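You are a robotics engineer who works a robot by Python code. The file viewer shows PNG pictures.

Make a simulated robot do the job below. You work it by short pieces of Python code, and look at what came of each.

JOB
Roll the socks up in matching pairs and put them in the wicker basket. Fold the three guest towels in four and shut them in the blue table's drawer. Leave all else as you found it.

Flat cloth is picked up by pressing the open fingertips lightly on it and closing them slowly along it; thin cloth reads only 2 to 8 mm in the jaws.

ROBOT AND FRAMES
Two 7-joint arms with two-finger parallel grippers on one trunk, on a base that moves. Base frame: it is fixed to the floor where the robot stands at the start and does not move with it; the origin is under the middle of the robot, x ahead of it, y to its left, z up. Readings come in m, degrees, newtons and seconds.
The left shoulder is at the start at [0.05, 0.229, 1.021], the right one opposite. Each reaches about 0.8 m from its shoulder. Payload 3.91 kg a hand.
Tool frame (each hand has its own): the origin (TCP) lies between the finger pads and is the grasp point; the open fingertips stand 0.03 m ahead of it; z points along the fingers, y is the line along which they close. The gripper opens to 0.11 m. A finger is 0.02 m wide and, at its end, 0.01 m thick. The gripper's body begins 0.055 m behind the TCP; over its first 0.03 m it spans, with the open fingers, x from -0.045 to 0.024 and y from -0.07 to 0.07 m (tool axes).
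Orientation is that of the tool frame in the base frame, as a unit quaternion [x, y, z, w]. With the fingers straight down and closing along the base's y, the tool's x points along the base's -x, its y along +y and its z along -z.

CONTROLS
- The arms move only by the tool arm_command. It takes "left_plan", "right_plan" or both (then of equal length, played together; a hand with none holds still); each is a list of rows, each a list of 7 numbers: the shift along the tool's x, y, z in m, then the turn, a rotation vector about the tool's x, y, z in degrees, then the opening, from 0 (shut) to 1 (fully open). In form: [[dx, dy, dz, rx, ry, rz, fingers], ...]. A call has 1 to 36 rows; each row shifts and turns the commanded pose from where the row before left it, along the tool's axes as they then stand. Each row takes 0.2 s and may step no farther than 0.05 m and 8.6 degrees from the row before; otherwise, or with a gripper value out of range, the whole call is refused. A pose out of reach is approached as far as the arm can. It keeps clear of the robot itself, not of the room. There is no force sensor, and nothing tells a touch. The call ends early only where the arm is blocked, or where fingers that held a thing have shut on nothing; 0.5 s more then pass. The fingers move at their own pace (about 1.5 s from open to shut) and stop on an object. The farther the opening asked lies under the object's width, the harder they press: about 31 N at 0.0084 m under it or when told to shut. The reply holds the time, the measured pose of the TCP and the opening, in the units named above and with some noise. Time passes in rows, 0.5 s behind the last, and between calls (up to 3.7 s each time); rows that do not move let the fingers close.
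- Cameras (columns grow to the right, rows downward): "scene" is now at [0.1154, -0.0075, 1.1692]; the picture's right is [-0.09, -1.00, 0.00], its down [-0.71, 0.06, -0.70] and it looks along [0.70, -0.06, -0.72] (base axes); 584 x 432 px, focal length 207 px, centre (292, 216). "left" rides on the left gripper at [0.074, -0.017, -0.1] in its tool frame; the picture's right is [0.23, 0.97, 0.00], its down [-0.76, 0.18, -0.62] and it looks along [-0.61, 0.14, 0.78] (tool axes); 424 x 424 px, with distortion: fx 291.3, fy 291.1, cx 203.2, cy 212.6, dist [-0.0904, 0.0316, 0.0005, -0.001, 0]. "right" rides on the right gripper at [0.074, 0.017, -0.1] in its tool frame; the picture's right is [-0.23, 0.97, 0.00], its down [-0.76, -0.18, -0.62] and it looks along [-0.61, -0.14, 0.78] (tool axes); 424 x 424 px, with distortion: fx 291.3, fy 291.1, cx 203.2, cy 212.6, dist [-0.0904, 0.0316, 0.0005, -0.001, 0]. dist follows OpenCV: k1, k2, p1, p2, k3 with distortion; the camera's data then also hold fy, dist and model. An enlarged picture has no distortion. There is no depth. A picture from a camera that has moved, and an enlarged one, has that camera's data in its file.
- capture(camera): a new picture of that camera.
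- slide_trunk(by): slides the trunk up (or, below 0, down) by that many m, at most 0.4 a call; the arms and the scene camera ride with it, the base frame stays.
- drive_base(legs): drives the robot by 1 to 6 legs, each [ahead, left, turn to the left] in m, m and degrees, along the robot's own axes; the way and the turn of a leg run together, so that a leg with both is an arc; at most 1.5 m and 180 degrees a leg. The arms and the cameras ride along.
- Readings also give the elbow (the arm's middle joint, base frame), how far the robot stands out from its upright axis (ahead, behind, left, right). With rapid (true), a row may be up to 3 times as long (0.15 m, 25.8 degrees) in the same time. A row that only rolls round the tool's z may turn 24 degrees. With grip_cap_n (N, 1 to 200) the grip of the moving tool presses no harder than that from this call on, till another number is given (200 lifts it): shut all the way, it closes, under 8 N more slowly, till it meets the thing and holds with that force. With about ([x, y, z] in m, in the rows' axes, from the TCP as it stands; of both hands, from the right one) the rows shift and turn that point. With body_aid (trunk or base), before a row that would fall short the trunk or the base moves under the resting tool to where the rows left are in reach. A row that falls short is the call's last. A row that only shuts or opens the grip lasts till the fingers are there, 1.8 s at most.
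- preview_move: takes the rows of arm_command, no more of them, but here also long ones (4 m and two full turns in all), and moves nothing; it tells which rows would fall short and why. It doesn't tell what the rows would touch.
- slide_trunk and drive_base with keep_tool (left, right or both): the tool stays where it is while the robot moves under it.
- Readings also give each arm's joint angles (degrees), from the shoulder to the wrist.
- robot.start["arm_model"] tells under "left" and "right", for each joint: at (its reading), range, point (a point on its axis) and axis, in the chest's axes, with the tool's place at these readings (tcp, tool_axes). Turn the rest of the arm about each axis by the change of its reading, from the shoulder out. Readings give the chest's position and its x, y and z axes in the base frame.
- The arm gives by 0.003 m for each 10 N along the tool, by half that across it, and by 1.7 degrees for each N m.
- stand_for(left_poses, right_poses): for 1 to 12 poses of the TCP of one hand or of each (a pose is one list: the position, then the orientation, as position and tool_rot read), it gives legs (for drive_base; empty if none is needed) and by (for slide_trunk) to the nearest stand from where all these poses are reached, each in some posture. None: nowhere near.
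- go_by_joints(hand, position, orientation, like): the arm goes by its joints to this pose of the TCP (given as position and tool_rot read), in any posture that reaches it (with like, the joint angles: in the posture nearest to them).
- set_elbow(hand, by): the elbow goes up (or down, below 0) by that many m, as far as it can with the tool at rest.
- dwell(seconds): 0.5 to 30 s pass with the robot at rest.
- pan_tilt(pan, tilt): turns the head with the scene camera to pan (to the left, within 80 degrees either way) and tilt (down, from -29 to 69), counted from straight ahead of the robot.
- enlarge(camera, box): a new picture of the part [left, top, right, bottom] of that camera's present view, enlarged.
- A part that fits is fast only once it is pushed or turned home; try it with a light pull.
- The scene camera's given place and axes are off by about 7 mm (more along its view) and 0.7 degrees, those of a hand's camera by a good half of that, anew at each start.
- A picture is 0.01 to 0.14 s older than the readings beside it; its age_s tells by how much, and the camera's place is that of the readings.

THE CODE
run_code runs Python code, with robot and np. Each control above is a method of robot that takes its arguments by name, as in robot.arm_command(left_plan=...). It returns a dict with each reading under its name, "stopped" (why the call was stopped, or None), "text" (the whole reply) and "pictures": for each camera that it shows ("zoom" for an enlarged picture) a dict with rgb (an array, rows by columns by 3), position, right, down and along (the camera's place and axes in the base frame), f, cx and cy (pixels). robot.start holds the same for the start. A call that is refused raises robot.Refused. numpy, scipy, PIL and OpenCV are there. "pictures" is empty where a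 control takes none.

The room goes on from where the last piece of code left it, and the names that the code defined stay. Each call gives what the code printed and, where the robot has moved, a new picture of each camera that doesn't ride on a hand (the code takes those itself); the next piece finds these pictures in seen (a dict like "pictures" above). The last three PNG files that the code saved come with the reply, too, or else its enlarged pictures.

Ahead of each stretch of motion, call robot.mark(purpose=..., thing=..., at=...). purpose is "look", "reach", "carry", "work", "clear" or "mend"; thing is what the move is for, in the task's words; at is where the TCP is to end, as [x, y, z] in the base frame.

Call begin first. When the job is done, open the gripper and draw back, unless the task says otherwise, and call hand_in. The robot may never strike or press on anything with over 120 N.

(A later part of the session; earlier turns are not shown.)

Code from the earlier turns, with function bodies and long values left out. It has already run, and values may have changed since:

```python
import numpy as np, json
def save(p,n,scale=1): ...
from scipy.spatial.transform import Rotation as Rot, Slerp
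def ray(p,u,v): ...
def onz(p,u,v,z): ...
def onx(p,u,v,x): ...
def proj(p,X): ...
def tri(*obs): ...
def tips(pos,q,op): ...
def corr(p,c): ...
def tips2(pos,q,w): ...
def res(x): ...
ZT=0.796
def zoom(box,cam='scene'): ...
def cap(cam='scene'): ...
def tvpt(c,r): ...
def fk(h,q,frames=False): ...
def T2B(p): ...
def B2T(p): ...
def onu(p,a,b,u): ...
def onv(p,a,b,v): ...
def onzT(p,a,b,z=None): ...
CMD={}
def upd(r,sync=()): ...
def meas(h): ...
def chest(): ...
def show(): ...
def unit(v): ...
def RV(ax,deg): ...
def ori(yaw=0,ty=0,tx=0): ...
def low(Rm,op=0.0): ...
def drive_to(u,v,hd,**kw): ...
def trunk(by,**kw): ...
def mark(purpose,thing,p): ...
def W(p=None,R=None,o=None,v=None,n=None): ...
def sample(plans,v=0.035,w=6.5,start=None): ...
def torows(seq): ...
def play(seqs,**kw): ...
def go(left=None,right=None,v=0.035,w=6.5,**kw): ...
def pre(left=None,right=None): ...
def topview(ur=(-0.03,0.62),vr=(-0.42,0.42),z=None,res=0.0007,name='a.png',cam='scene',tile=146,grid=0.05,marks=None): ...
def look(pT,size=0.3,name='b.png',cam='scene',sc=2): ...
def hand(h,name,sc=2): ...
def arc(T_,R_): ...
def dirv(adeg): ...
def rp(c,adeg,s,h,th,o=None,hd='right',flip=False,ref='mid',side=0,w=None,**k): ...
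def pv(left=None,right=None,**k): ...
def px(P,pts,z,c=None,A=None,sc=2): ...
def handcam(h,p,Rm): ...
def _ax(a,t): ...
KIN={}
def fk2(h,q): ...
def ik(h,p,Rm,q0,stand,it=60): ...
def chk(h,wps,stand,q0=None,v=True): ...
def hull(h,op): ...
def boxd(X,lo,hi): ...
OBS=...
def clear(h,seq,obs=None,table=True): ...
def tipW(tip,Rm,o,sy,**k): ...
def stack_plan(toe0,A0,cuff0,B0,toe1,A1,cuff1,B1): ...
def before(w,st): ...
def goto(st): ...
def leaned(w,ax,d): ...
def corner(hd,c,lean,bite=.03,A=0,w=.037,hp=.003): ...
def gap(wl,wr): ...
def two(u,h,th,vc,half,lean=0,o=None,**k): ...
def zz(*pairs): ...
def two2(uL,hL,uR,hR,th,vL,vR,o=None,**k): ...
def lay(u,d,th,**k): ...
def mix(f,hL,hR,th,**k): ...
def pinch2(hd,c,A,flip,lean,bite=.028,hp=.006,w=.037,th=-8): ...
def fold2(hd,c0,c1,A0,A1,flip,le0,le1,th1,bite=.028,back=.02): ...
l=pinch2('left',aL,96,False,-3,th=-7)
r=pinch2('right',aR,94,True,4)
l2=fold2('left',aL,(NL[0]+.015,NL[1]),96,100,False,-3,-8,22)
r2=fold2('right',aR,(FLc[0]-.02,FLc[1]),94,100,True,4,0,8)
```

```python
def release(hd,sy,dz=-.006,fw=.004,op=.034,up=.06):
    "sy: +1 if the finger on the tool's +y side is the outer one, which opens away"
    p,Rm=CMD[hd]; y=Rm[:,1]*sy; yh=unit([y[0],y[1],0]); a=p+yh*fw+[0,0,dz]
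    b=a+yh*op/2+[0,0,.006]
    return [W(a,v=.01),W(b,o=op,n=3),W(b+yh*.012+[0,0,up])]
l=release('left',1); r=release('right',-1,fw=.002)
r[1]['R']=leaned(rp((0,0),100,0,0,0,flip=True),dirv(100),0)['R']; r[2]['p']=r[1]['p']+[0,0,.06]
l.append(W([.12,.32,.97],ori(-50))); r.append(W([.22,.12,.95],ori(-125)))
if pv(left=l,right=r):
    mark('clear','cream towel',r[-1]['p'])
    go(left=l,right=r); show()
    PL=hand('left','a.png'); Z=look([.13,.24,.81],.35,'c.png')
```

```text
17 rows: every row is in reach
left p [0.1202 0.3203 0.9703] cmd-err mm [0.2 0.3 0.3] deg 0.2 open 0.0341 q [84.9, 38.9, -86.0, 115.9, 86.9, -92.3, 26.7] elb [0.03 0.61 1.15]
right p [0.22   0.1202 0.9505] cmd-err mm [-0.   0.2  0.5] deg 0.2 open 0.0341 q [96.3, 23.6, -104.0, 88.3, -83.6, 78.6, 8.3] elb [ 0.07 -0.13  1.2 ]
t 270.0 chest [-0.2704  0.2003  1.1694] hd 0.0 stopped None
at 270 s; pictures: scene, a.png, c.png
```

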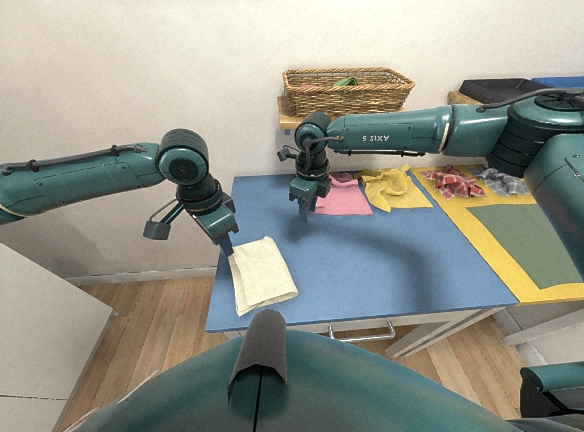

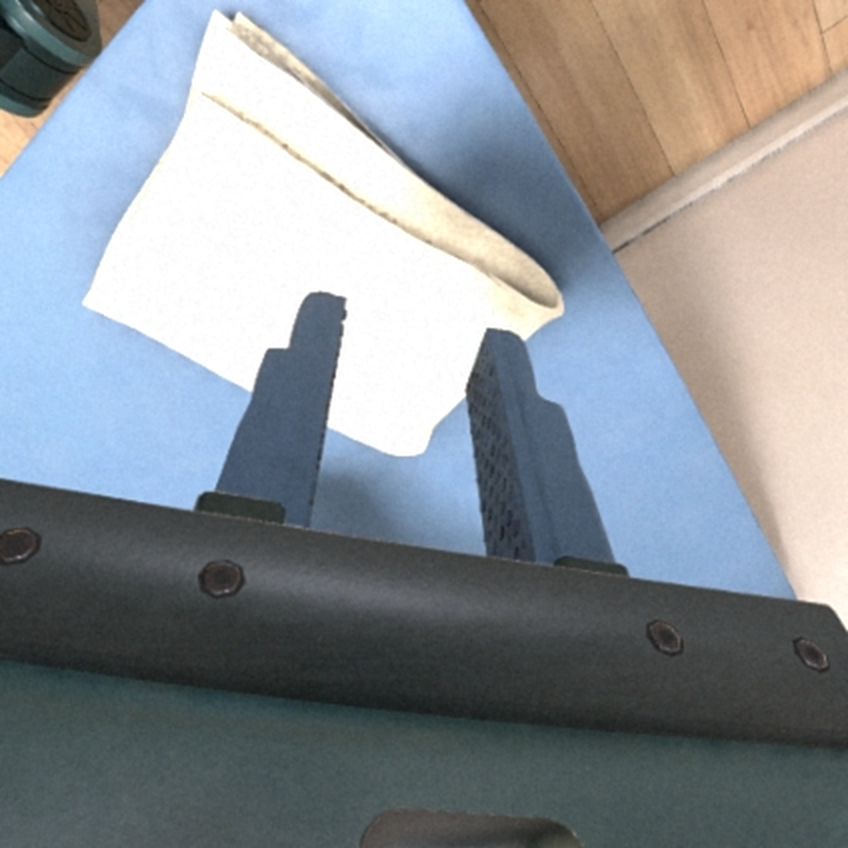

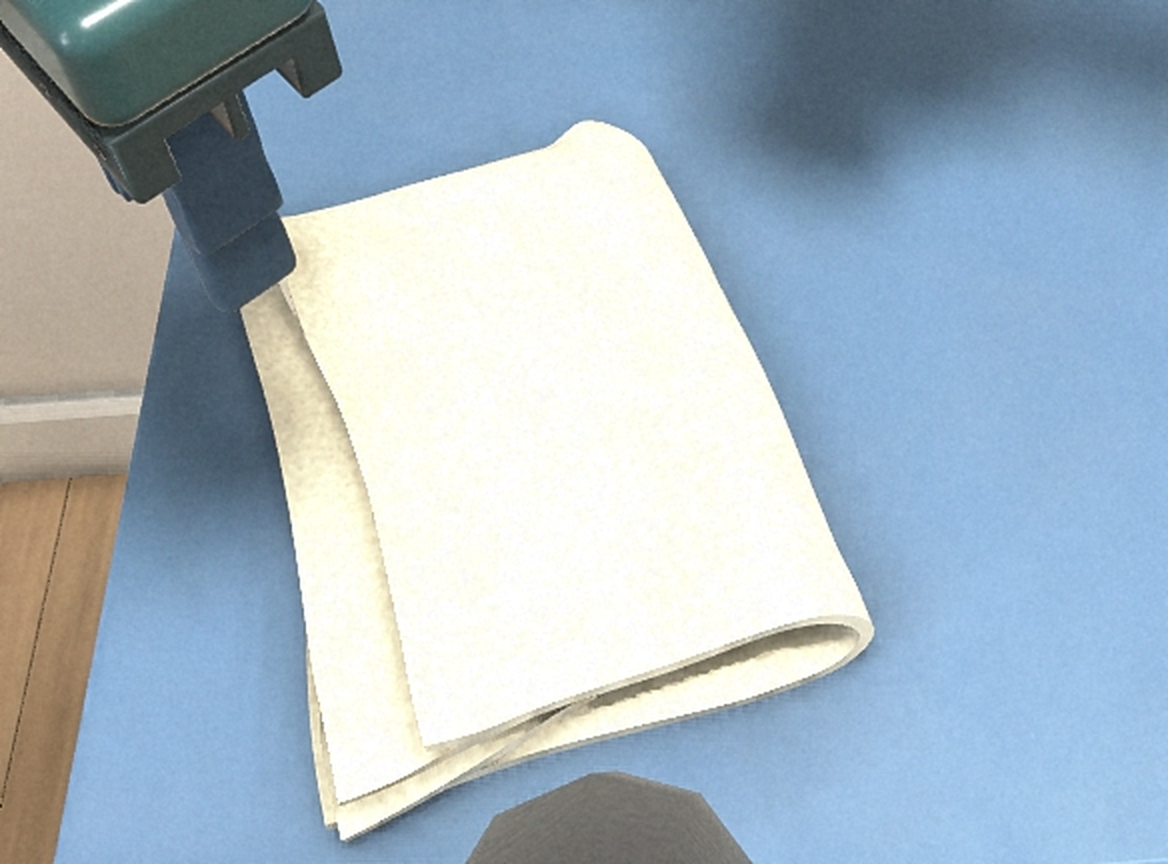

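```python
px(Z,[(425,746)],ZT+.018); px(Z,[(338,801)],ZT+.0135); px(Z,[(340,836)],ZT+.009); px(Z,[(325,824)],ZT+.0045); px(Z,[(872,630),(610,123),(370,500),(290,500)],ZT+.018)
tv=topview((0,.3),(.1,.4),z=ZT+.016,res=.0004,name='a.png')
```

```text
(425, 746) [0.04  0.281 0.814] 
(338, 801) [0.029 0.303 0.81 ] 
(340, 836) [0.022 0.303 0.805] 
(325, 824) [0.027 0.308 0.8  ] 
(872, 630) [0.061 0.161 0.814] 
(610, 123) [0.242 0.232 0.814] 
(370, 500) [0.111 0.301 0.814] 
(290, 500) [0.113 0.324 0.814]
at 270 s; pictures: a.png
```

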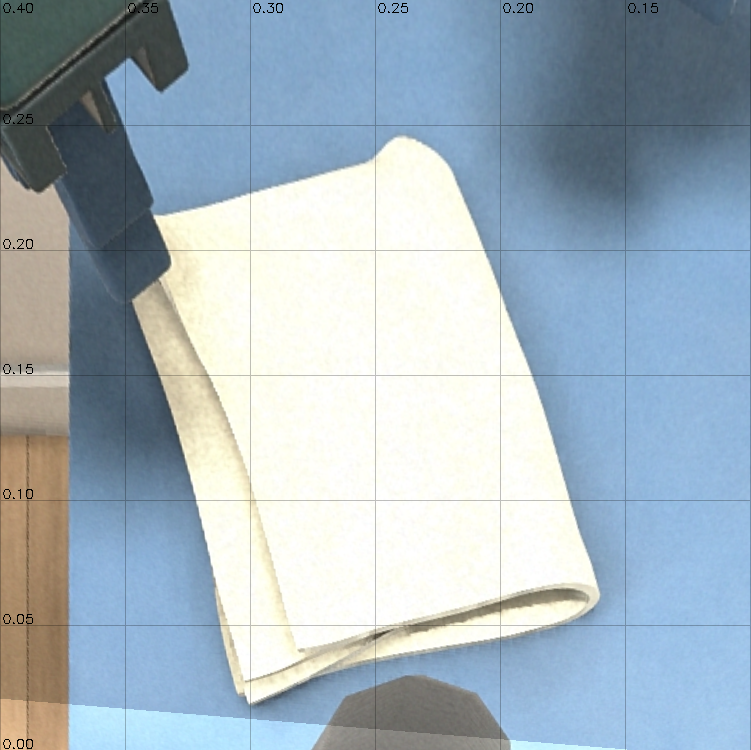

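```python
import inspect
show()
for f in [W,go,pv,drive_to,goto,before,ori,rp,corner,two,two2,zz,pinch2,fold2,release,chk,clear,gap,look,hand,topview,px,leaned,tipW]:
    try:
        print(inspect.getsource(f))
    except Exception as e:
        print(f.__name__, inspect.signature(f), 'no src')
P=cap('scene'); save(P,'s.png',2)
```

```text
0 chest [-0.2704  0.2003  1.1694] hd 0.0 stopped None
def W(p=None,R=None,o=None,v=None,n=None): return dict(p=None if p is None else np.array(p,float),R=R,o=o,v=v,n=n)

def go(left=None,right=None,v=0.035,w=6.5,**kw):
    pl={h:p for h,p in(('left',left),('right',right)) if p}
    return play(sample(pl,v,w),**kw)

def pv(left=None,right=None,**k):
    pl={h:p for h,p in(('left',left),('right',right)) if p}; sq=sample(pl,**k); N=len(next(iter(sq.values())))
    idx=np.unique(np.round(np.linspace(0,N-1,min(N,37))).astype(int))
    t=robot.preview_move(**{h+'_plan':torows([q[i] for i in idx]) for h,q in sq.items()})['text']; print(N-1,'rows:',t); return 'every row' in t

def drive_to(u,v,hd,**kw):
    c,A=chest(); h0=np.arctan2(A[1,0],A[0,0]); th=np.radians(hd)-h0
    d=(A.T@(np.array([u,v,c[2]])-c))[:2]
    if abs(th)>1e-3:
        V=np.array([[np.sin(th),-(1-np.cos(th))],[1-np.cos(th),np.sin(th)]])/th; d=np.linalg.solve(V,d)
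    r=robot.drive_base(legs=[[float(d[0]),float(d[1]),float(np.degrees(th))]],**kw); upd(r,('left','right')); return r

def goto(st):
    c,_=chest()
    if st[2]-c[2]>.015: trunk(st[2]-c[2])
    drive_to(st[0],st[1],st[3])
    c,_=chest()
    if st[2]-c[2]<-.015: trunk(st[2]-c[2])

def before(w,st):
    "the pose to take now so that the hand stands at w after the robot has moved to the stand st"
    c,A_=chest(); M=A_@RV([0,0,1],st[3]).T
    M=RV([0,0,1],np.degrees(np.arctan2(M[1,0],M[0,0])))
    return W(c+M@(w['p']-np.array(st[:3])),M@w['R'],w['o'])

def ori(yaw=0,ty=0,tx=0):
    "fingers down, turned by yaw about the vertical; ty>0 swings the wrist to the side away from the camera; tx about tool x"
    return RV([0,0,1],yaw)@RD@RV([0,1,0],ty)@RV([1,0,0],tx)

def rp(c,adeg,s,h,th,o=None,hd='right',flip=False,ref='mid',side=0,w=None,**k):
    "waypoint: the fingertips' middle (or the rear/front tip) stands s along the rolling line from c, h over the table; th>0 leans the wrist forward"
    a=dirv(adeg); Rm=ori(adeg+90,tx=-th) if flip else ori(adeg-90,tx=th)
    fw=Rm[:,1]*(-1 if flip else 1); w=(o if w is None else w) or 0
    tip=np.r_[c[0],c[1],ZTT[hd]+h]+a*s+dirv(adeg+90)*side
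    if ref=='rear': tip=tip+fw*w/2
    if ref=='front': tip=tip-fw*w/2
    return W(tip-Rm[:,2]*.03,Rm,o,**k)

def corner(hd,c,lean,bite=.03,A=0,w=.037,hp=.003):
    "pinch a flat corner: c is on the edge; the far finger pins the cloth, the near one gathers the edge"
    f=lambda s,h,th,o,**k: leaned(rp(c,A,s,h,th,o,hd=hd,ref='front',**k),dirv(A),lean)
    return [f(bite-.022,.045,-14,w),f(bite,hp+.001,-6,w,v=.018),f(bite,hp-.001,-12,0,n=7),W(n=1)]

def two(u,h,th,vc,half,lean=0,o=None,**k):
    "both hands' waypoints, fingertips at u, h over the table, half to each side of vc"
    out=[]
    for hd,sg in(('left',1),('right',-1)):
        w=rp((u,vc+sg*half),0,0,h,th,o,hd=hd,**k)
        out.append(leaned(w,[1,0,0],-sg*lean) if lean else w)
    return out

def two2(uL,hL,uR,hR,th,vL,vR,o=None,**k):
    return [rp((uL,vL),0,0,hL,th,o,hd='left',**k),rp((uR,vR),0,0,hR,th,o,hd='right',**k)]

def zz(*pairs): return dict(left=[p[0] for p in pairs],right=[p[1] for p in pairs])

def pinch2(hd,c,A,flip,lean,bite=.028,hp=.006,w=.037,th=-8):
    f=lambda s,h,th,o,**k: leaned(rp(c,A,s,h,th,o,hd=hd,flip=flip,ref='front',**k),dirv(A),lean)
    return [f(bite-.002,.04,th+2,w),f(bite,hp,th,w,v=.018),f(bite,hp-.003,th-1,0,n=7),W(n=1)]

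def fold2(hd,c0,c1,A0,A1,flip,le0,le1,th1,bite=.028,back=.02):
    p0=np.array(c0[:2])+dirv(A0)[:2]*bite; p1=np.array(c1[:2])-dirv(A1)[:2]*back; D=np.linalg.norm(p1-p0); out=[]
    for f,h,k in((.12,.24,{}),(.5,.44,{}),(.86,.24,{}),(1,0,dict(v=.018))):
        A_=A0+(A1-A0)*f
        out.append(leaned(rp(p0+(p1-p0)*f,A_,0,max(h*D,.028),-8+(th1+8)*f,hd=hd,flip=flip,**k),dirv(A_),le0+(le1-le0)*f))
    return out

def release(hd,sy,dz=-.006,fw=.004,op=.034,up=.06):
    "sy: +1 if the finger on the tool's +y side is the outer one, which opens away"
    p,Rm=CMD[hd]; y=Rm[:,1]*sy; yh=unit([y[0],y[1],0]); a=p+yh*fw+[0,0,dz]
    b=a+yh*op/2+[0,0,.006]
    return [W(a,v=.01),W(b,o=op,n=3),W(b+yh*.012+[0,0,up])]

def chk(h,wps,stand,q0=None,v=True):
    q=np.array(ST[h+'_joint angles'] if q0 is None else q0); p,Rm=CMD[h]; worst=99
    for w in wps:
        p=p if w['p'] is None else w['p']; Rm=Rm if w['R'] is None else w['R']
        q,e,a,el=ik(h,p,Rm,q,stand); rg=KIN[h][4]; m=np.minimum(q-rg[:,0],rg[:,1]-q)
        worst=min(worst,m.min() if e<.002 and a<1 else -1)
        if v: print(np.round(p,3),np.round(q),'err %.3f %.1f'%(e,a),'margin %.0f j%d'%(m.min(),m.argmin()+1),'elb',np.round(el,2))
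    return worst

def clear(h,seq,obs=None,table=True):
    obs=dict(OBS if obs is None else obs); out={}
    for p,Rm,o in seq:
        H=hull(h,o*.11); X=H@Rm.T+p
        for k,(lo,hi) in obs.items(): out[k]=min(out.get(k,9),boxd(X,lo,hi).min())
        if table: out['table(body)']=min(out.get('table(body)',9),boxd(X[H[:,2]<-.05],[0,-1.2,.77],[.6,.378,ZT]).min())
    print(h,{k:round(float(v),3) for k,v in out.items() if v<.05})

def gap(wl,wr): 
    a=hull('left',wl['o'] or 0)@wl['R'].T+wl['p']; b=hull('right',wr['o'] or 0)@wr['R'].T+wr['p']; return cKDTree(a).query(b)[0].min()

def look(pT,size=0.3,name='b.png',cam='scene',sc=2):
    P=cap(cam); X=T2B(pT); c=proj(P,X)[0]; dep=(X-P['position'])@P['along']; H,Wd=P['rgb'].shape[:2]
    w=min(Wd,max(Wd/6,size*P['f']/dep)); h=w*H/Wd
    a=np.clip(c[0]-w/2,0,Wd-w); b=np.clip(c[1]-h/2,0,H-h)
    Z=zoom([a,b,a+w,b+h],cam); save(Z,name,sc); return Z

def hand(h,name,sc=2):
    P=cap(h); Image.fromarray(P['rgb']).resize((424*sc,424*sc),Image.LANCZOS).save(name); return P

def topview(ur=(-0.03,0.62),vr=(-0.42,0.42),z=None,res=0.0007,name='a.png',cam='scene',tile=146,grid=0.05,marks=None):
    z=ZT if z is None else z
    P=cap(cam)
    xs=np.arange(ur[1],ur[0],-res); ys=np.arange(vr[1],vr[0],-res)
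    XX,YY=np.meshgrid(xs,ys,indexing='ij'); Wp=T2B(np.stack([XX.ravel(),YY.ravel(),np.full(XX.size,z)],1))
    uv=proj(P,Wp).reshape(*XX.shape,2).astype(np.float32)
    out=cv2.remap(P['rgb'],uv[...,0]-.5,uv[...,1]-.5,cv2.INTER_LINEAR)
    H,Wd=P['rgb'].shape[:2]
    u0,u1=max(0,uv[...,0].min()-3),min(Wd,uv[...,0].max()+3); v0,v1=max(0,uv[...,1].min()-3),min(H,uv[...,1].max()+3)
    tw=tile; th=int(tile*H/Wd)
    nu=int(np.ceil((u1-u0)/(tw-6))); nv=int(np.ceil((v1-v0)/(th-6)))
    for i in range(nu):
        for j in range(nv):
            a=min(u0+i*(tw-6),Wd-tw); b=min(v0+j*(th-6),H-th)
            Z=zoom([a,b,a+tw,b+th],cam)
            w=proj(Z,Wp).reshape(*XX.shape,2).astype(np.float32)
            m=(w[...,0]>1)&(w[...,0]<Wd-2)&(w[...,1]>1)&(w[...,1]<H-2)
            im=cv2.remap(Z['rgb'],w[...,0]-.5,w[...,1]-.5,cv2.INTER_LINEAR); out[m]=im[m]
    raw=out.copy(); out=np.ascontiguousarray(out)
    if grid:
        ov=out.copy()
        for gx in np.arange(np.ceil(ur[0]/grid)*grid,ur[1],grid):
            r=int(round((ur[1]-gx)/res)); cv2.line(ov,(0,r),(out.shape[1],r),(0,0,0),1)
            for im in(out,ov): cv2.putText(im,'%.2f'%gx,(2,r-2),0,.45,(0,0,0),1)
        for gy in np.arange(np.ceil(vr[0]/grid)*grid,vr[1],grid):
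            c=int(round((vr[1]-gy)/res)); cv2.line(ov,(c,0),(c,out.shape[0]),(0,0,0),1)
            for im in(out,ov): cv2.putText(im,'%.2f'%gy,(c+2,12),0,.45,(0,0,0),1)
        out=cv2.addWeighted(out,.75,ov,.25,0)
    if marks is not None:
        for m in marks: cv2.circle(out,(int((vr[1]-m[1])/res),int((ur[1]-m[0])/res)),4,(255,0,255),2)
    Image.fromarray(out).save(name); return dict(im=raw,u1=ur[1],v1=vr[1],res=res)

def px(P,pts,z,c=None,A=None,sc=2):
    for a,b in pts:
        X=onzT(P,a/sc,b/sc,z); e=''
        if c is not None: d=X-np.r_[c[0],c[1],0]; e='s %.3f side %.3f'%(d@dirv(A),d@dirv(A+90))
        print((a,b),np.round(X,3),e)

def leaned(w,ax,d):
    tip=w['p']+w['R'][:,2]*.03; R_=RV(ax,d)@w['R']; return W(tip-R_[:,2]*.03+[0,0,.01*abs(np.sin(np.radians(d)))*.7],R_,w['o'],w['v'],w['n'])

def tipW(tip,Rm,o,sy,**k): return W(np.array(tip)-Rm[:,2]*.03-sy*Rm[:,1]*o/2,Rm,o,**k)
at 270 s; pictures: s.png
```

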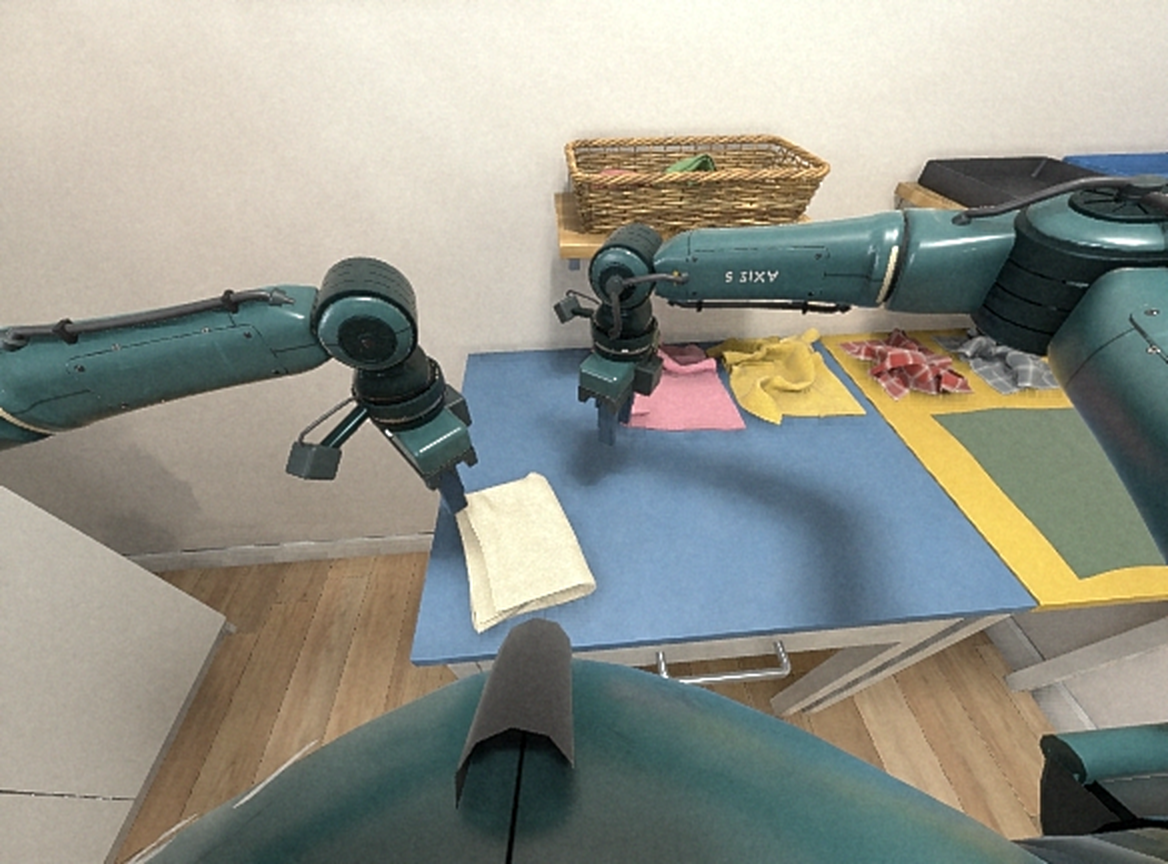

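```python
Pc=look((0.13,0.25,ZT),0.33,'a.png')
Py=look((0.42,-0.24,ZT),0.40,'b.png')
T_=topview((0.25,0.6),(-0.42,0.12),z=ZT+.004,res=.0005,name='c.png')
print(OBS)
```

```text
{'shelf': ([0.389, -0.181, 1.074], [0.6, 0.181, 1.1]), 'bfront': ([0.388, -0.167, 1.1], [0.41, 0.167, 1.173]), 'bback': ([0.558, -0.167, 1.1], [0.58, 0.167, 1.173]), 'bleft': ([0.388, 0.148, 1.1], [0.58, 0.168, 1.173]), 'bright': ([0.388, -0.168, 1.1], [0.58, -0.148, 1.173]), 'wall': ([0.595, -2, 0], [1, 2, 2]), 'brkL': ([0.42, 0.14, 1.04], [0.6, 0.16, 1.076]), 'brkR': ([0.42, -0.16, 1.04], [0.6, -0.14, 1.076])}
at 270 s; pictures: a.png, b.png, c.png
```

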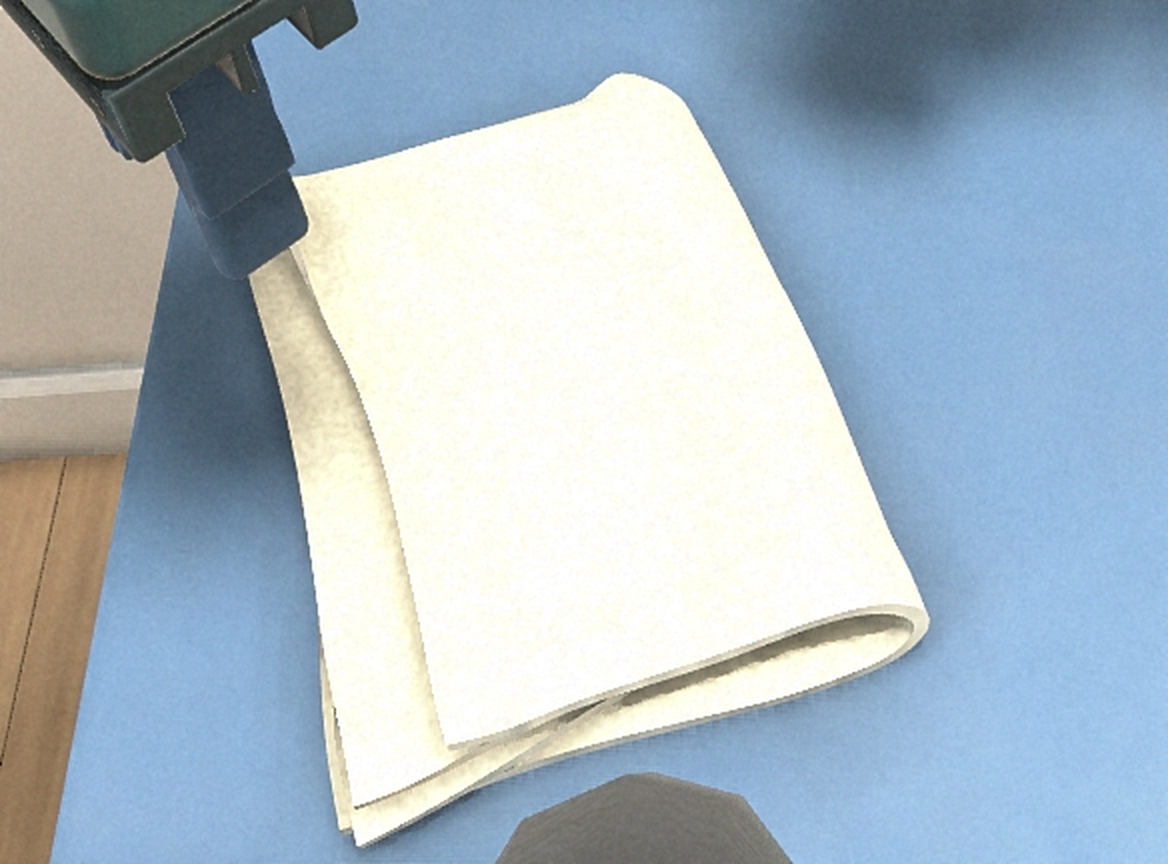

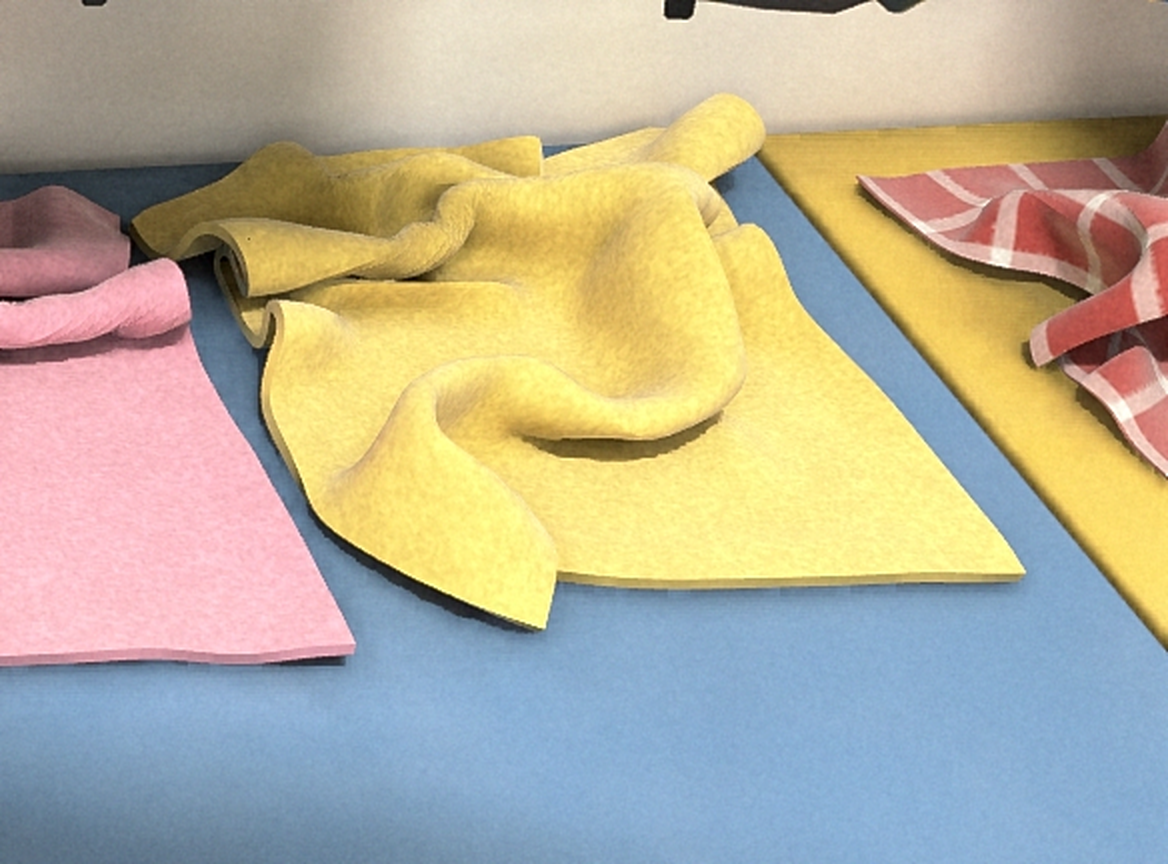

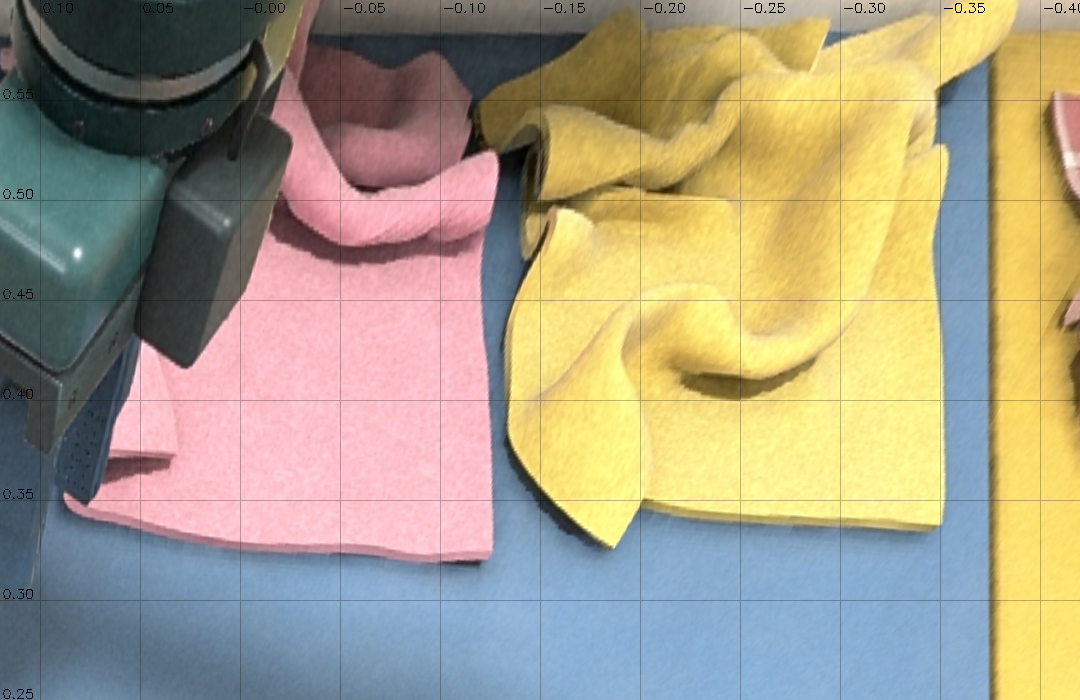

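```python
print(KIN['left'][4].T, KIN['right'][4].T)
mark('reach','pink guest towel',CMD['right'][0]+[0,-.22,0])
drive_to(-0.275,-0.02,0); show()
Pp=look((0.42,0.0,ZT),0.36,'a.png')
Pl=hand('left','b.png'); Pr=hand('right','c.png')
```

```text
[[ -66.  -23. -147.    2. -164. -115. -172.]
 [ 170.  147.  147.  144.  164.  115.  172.]] [[ -66.  -23. -147.    2. -164. -115. -172.]
 [ 170.  147.  147.  144.  164.  115.  172.]]
left p [0.1154 0.1022 0.9702] cmd-err mm [0. 0. 0.] deg 0.0 open 0.0341 q [84.9, 38.9, -86.0, 116.0, 86.9, -92.3, 26.8] elb [0.03 0.39 1.15]
right p [ 0.2155 -0.0978  0.9506] cmd-err mm [0. 0. 0.] deg 0.0 open 0.0341 q [96.3, 23.6, -104.0, 88.3, -83.6, 78.7, 8.4] elb [ 0.07 -0.35  1.2 ]
t 272.9 chest [-0.2748 -0.0189  1.1695] hd 0.1 stopped None
at 273 s; pictures: scene, a.png, b.png, c.png
```

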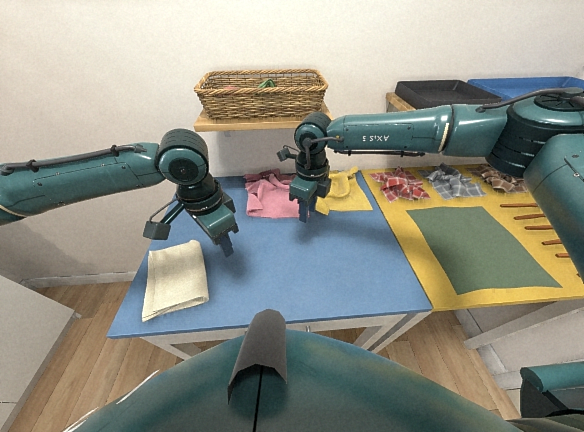

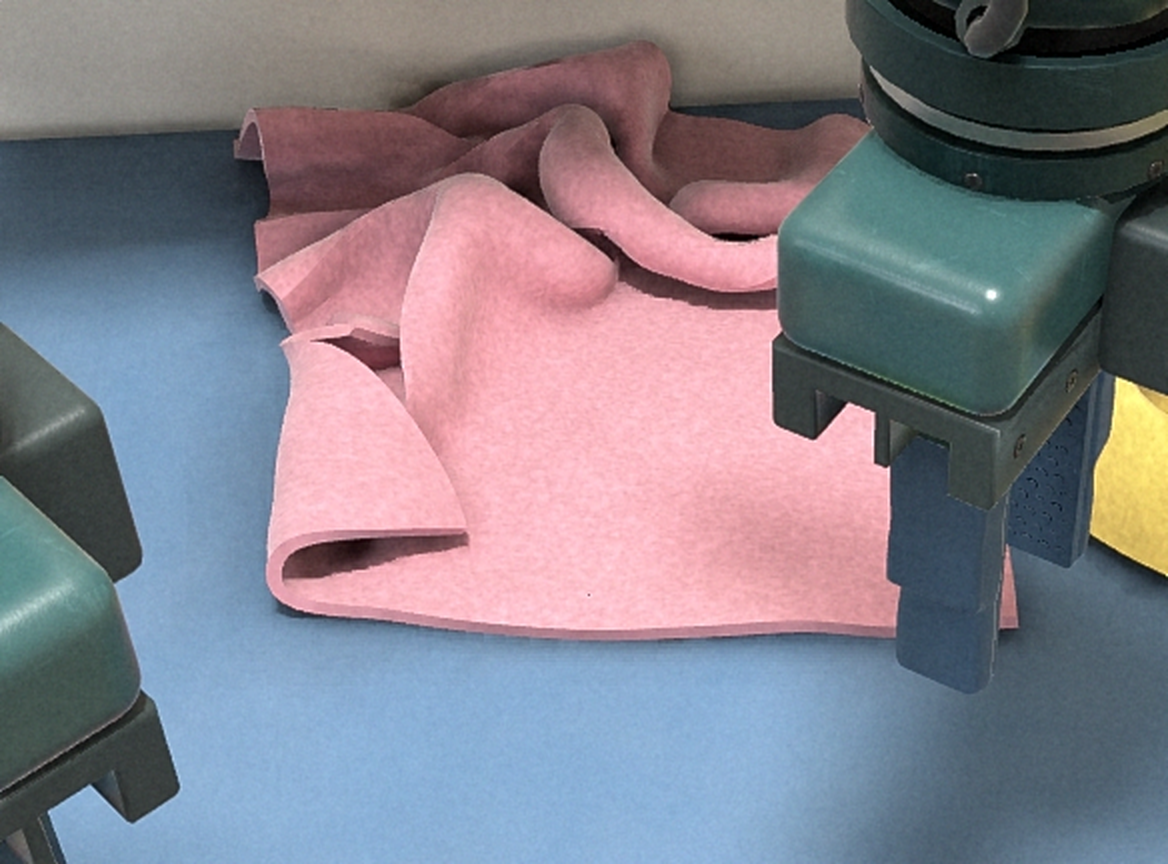

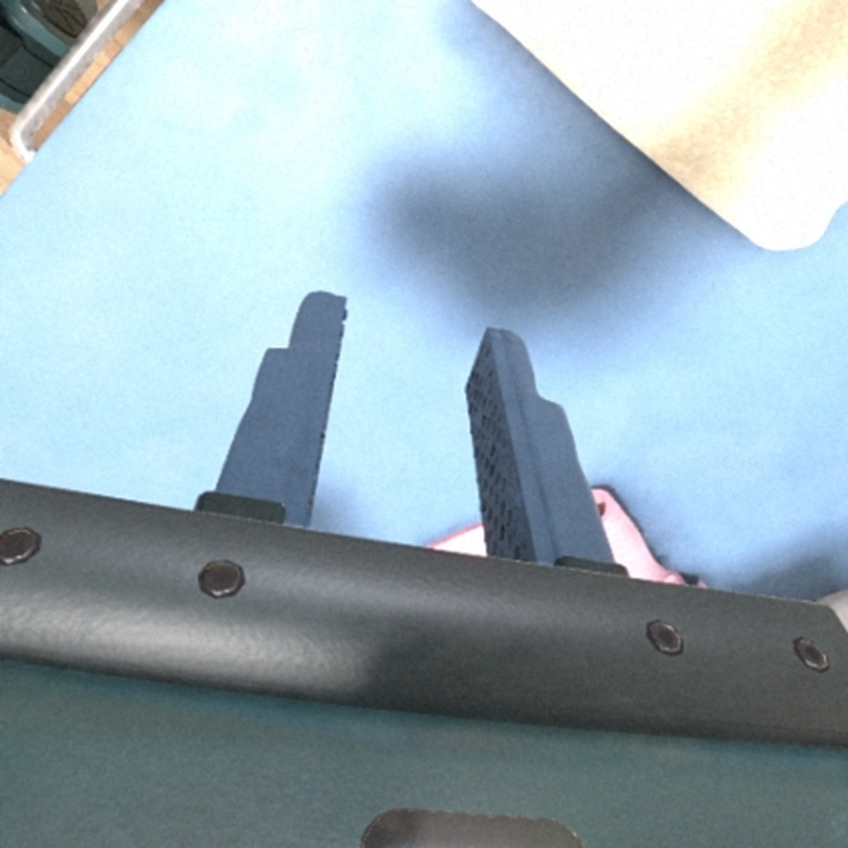

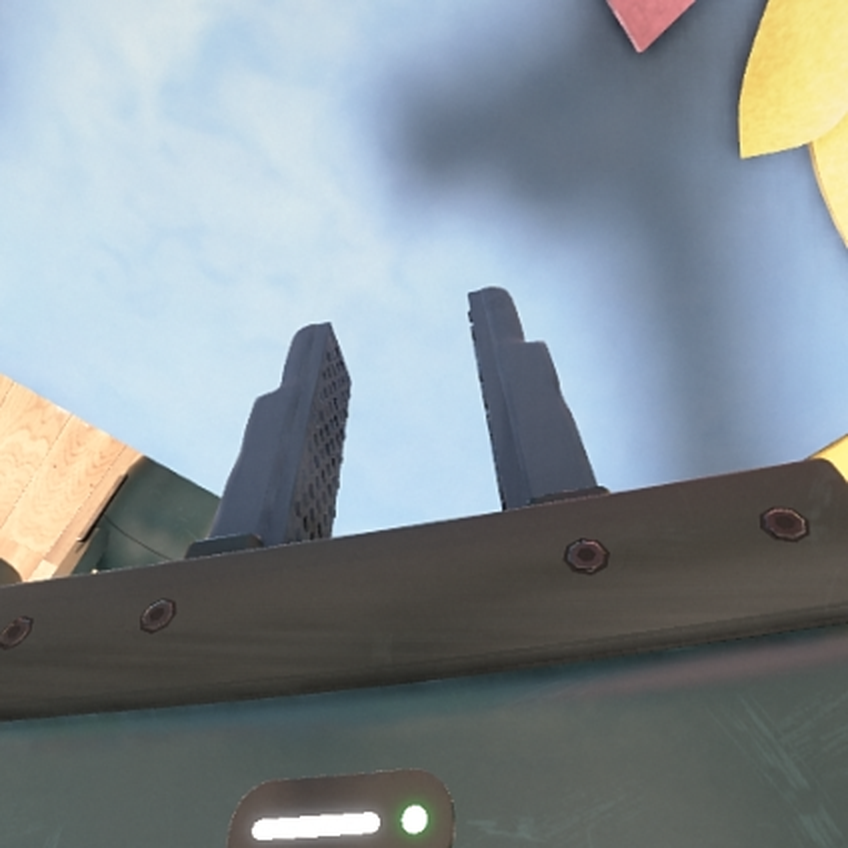

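```python
for z in (.0045,.01,.015,.02):
    print(z); px(Pp,[(466,530),(270,570),(330,533),(410,410),(285,342),(300,610),(1017,622)],ZT+z)
Z=look((0.39,0.06,ZT+.01),0.15,'a.png')
cam_old=B2T(Py['position']); print(cam_old, B2T(Pp['position']))
X=np.array([0.372,0.033,ZT+.004])
for z in (.0045,.01,.015,.02): print(z, X+(cam_old-X)*(ZT+z-X[2])/(cam_old[2]-X[2]))
```

```text
0.0045
(466, 530) [0.372 0.035 0.8  ] 
(270, 570) [0.36  0.092 0.8  ] 
(330, 533) [0.374 0.075 0.8  ] 
(410, 410) [0.427 0.053 0.8  ] 
(285, 342) [0.463 0.094 0.8  ] 
(300, 610) [0.343 0.082 0.8  ] 
(1017, 622) [ 0.322 -0.122  0.8  ] 
0.01
(466, 530) [0.367 0.034 0.806] 
(270, 570) [0.355 0.09  0.806] 
(330, 533) [0.368 0.074 0.806] 
(410, 410) [0.421 0.053 0.806] 
(285, 342) [0.456 0.093 0.806] 
(300, 610) [0.338 0.081 0.806] 
(1017, 622) [ 0.317 -0.121  0.806] 
0.015
(466, 530) [0.361 0.034 0.811] 
(270, 570) [0.35  0.089 0.811] 
(330, 533) [0.363 0.073 0.811] 
(410, 410) [0.415 0.052 0.811] 
(285, 342) [0.45  0.092 0.811] 
(300, 610) [0.333 0.08  0.811] 
(1017, 622) [ 0.312 -0.12   0.811] 
0.02
(466, 530) [0.356 0.033 0.816] 
(270, 570) [0.345 0.088 0.816] 
(330, 533) [0.358 0.072 0.816] 
(410, 410) [0.409 0.051 0.816] 
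(285, 342) [0.444 0.091 0.816] 
(300, 610) [0.328 0.079 0.816] 
(1017, 622) [ 0.307 -0.12   0.816] 
[-0.1504  0.1916  1.3123] [-0.1549 -0.0273  1.3122]
0.0045 [0.3715 0.0332 0.8005]
0.01 [0.3659 0.0349 0.806 ]
0.015 [0.3608 0.0364 0.811 ]
0.02 [0.3557 0.038  0.816 ]
at 273 s; pictures: a.png
```

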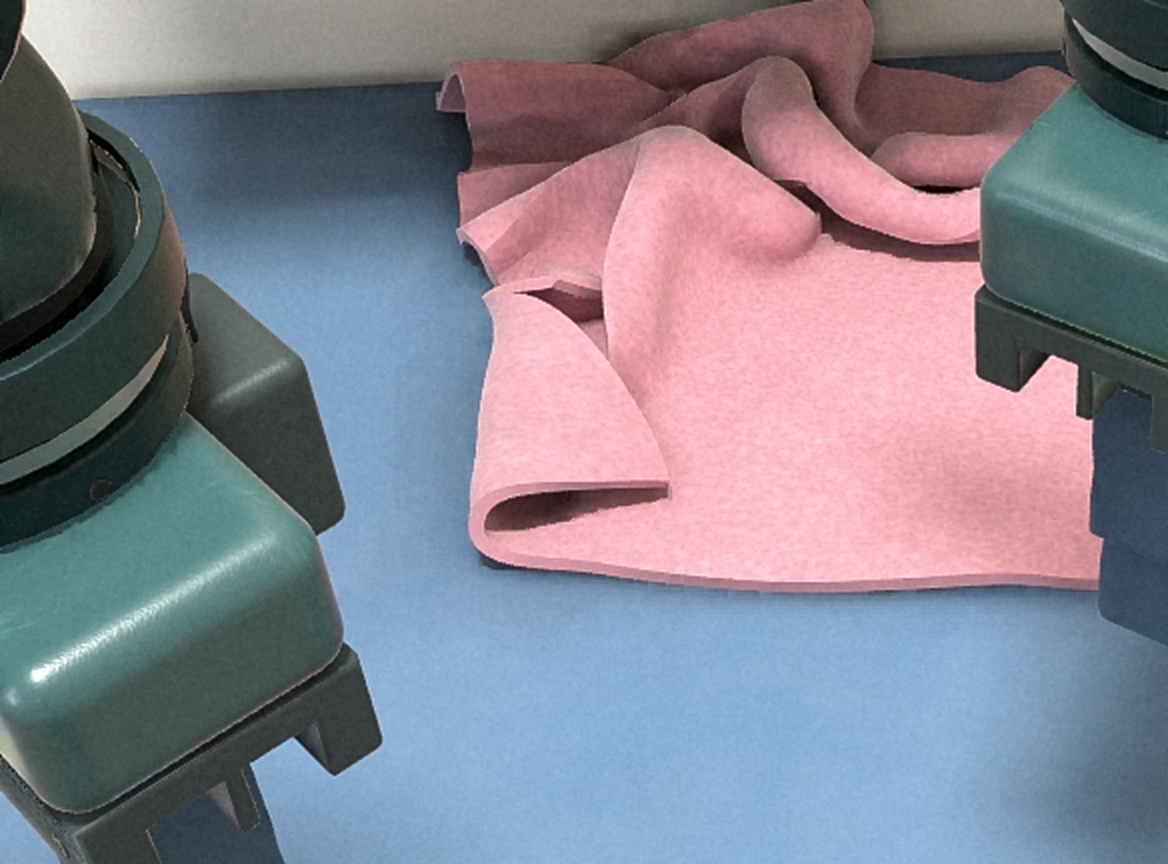

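```python
def gaps(sq):
    return min(gap(W(a[0],a[1],a[2]*.11),W(b[0],b[1],b[2]*.11)) for a,b in zip(sq['left'],sq['right']))
def test(**pl):
    v=pl.pop('v',.035); sq=sample(pl,v)
    for h in sq: clear(h,sq[h])
    if len(sq)==2: print('gap %.3f'%gaps(sq))
    return pv(**pl,v=v)
sw=lambda v_,h,**k: rp((0.386,v_),0,0,h,-20,.037,hd='left',ref='rear',**k)
cR=corner('right',(0.322,-0.122+.014),6)
Lp=[rp((0.33,0.03),0,0,.06,-20,.037,hd='left',ref='rear'),sw(.010,.022),sw(.018,.010,v=.012),sw(.055,.011,v=.016),sw(.09,.017,v=.018),sw(.12,.023,v=.018),corner('left',(0.345,0.145),-5)[0]]
r0=W((0.25,-0.175,0.915),ori(-95,0,-12),.037)
r1=W((0.265,-0.175,0.905),ori(-90,0,-14),.037)
def mix(a,b,f): return W(a['p']*(1-f)+b['p']*f,Slerp([0,1],Rot.from_matrix([a['R'],b['R']]))([f])[0].as_matrix(),b['o'])
Rp=[r0,r1,mix(r1,cR[0],.04),mix(r1,cR[0],.3),mix(r1,cR[0],.6),mix(r1,cR[0],.85),cR[0]]
test(left=Lp,right=Rp)
```

```text
left {'shelf': 0.026, 'bfront': 0.034, 'bleft': 0.039, 'brkL': 0.045}
right {}
gap 0.049
20 rows: every row is in reach
at 273 s; pictures: scene
```

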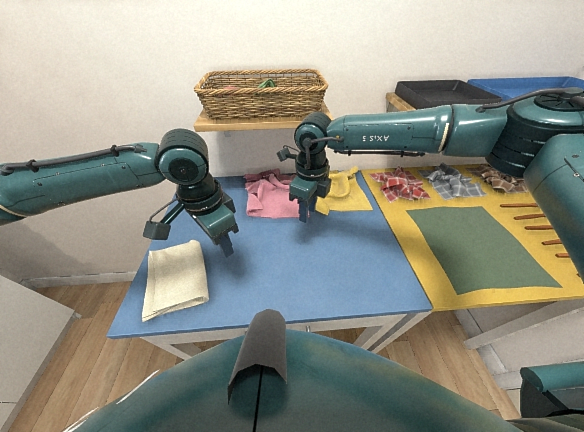

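```python
sw=lambda v_,h,**k: rp((0.386,v_),0,0,h,-24,.037,hd='left',ref='rear',**k)
Lp=[rp((0.33,0.025),0,0,.06,-24,.037,hd='left',ref='rear'),sw(.008,.022),sw(.018,.010,v=.012),sw(.055,.011,v=.016),sw(.09,.017,v=.018),sw(.12,.023,v=.018),corner('left',(0.345,0.145),-5)[0]]
if test(left=Lp,right=Rp):
    mark('work','pink guest towel',Lp[-1]['p'])
    go(left=Lp,right=Rp); show()
    Pp=look((0.38,0.03,ZT),0.42,'a.png'); Pl=hand('left','b.png'); Pr=hand('right','c.png')
```

```text
left {'shelf': 0.043, 'brkL': 0.045}
right {}
gap 0.040
20 rows: every row is in reach
left p [0.3273 0.1478 0.8664] cmd-err mm [-0.5  0.3 -0.2] deg 0.3 open 0.0372 q [77.5, 29.2, -91.3, 70.2, 75.7, -65.8, -45.8] elb [0.05 0.34 1.11]
right p [ 0.3045 -0.1106  0.868 ] cmd-err mm [-0.3  0.4 -0.2] deg 0.2 open 0.037 q [85.8, 22.0, -105.6, 74.1, -97.7, 59.4, -33.1] elb [ 0.07 -0.34  1.14]
t 277.3 chest [-0.2748 -0.019   1.1691] hd 0.1 stopped None
at 277 s; pictures: scene, a.png, b.png, c.png
```

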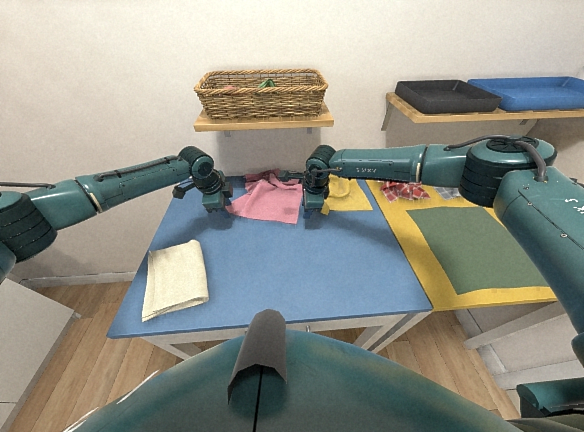

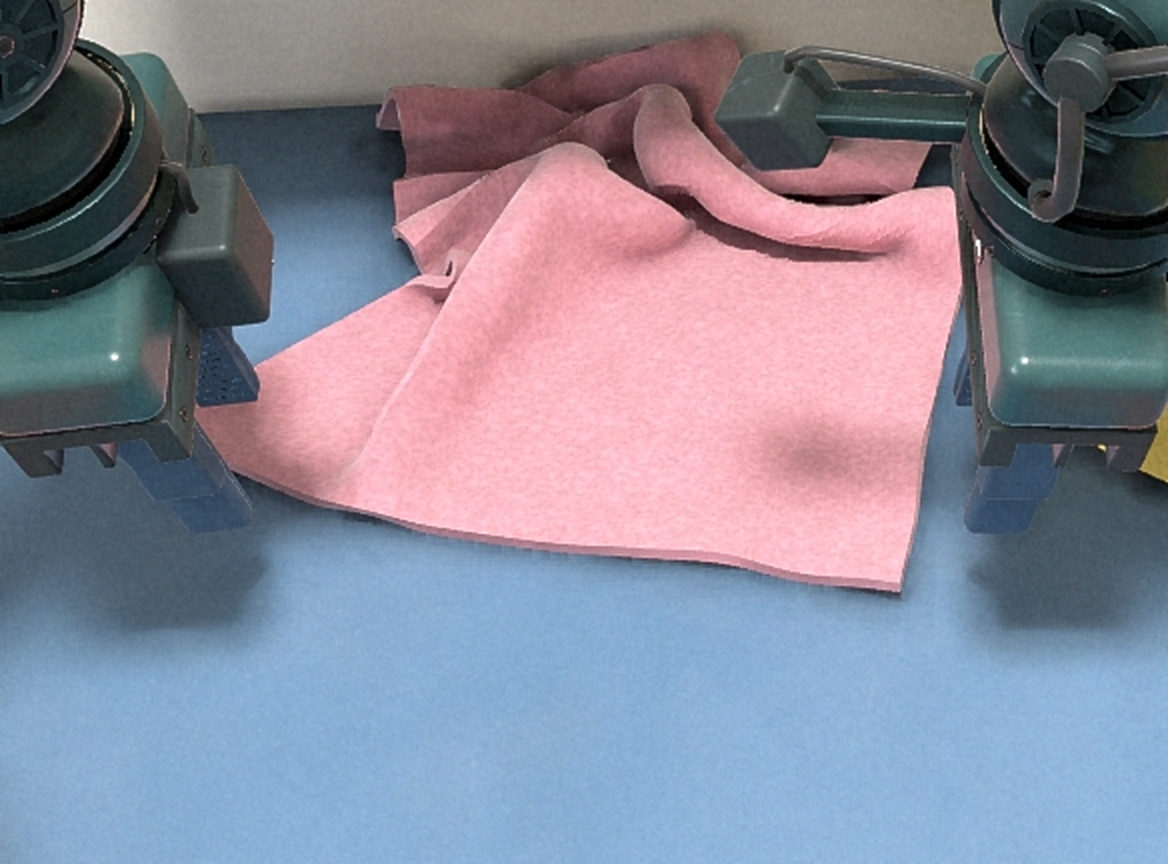

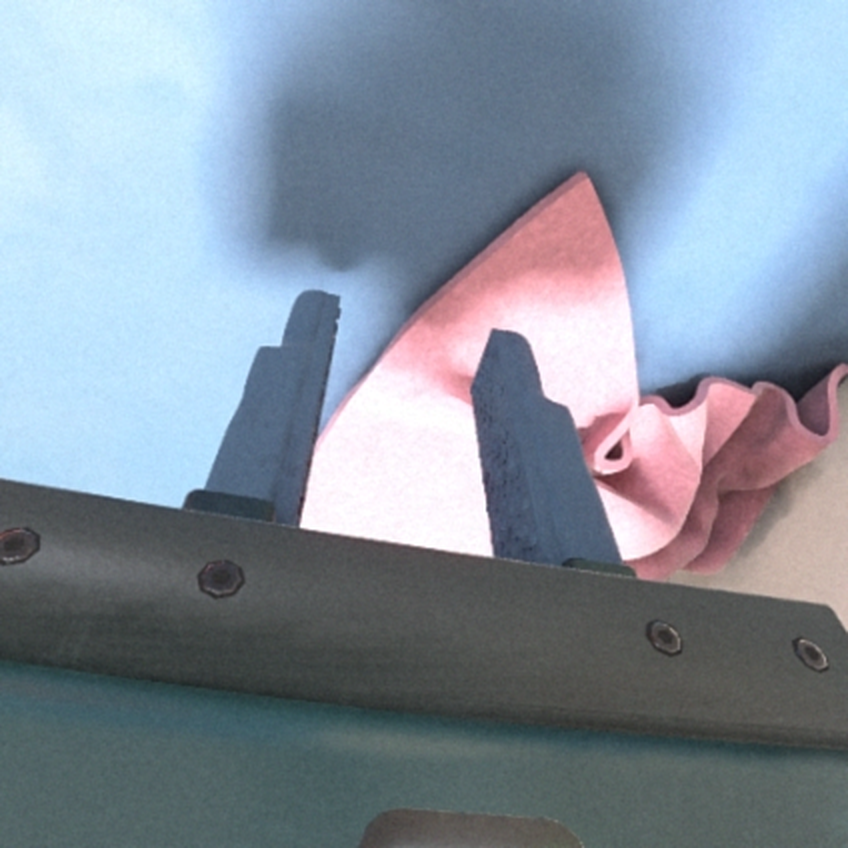

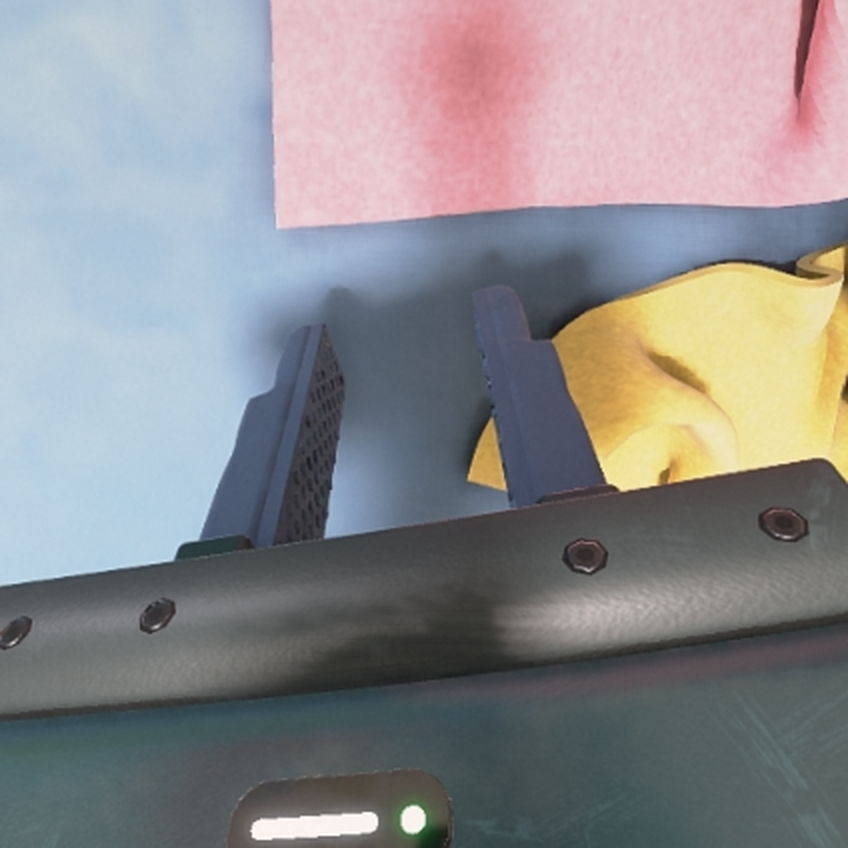

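```python
z=ZT+.0045
print('scene'); px(Pp,[(902,585),(800,572),(920,460),(240,468),(320,498),(260,366),(330,328)],z)
print('left'); px(Pl,[(584,173),(520,228),(450,293),(400,340),(612,235),(632,310)],z)
print('right'); px(Pr,[(278,228),(272,60),(450,213)],z)
```

```text
scene
(902, 585) [ 0.294 -0.076  0.8  ] 
(800, 572) [ 0.302 -0.043  0.8  ] 
(920, 460) [ 0.351 -0.088  0.8  ] 
(240, 468) [0.367 0.15  0.8  ] 
(320, 498) [0.35 0.12 0.8 ] 
(260, 366) [0.419 0.149 0.8  ] 
(330, 328) [0.439 0.126 0.8  ] 
left
(584, 173) [0.386 0.183 0.8  ] 
(520, 228) [0.373 0.164 0.8  ] 
(450, 293) [0.358 0.139 0.8  ] 
(400, 340) [0.346 0.119 0.8  ] 
(612, 235) [0.405 0.167 0.8  ] 
(632, 310) [0.429 0.14  0.8  ] 
right
(278, 228) [ 0.288 -0.077  0.8  ] 
(272, 60) [ 0.301 -0.036  0.8  ] 
(450, 213) [ 0.338 -0.088  0.8  ]
at 277 s; pictures: none, as the robot has not moved
```

```python
cR=corner('right',(0.2945,-0.0635),6,A=-10)
for A_,le in((-30,-5),(-30,0),(-30,6),(-20,-5),(-20,-10)):
    cL=corner('left',(0.3785,0.171),le,A=A_,bite=.028)
    print(A_,le,np.round(cL[1]['p']-cL[1]['R'][:,2]*.19,3)); 
    sq=sample(dict(left=cL,right=cR)); clear('left',sq['left'])
Z=look((0.33,0.18,1.03),0.25,'a.png')
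```

```text
-30 -5 [0.376 0.194 1.017]
left {'shelf': 0.001, 'bfront': 0.021, 'bleft': 0.021, 'brkL': 0.013}
-30 0 [0.367 0.178 1.017]
left {'shelf': -0.002, 'bfront': 0.019, 'bleft': 0.019, 'brkL': 0.013}
-30 6 [0.355 0.158 1.017]
left {'shelf': 0.005, 'bfront': 0.02, 'bleft': 0.02, 'brkL': 0.023}
-20 -5 [0.372 0.194 1.017]
left {'shelf': 0.005, 'bfront': 0.018, 'bleft': 0.018, 'brkL': 0.017}
-20 -10 [0.379 0.211 1.015]
left {'shelf': 0.004, 'bfront': 0.029, 'bleft': 0.028, 'brkL': 0.026}
at 277 s; pictures: a.png
```

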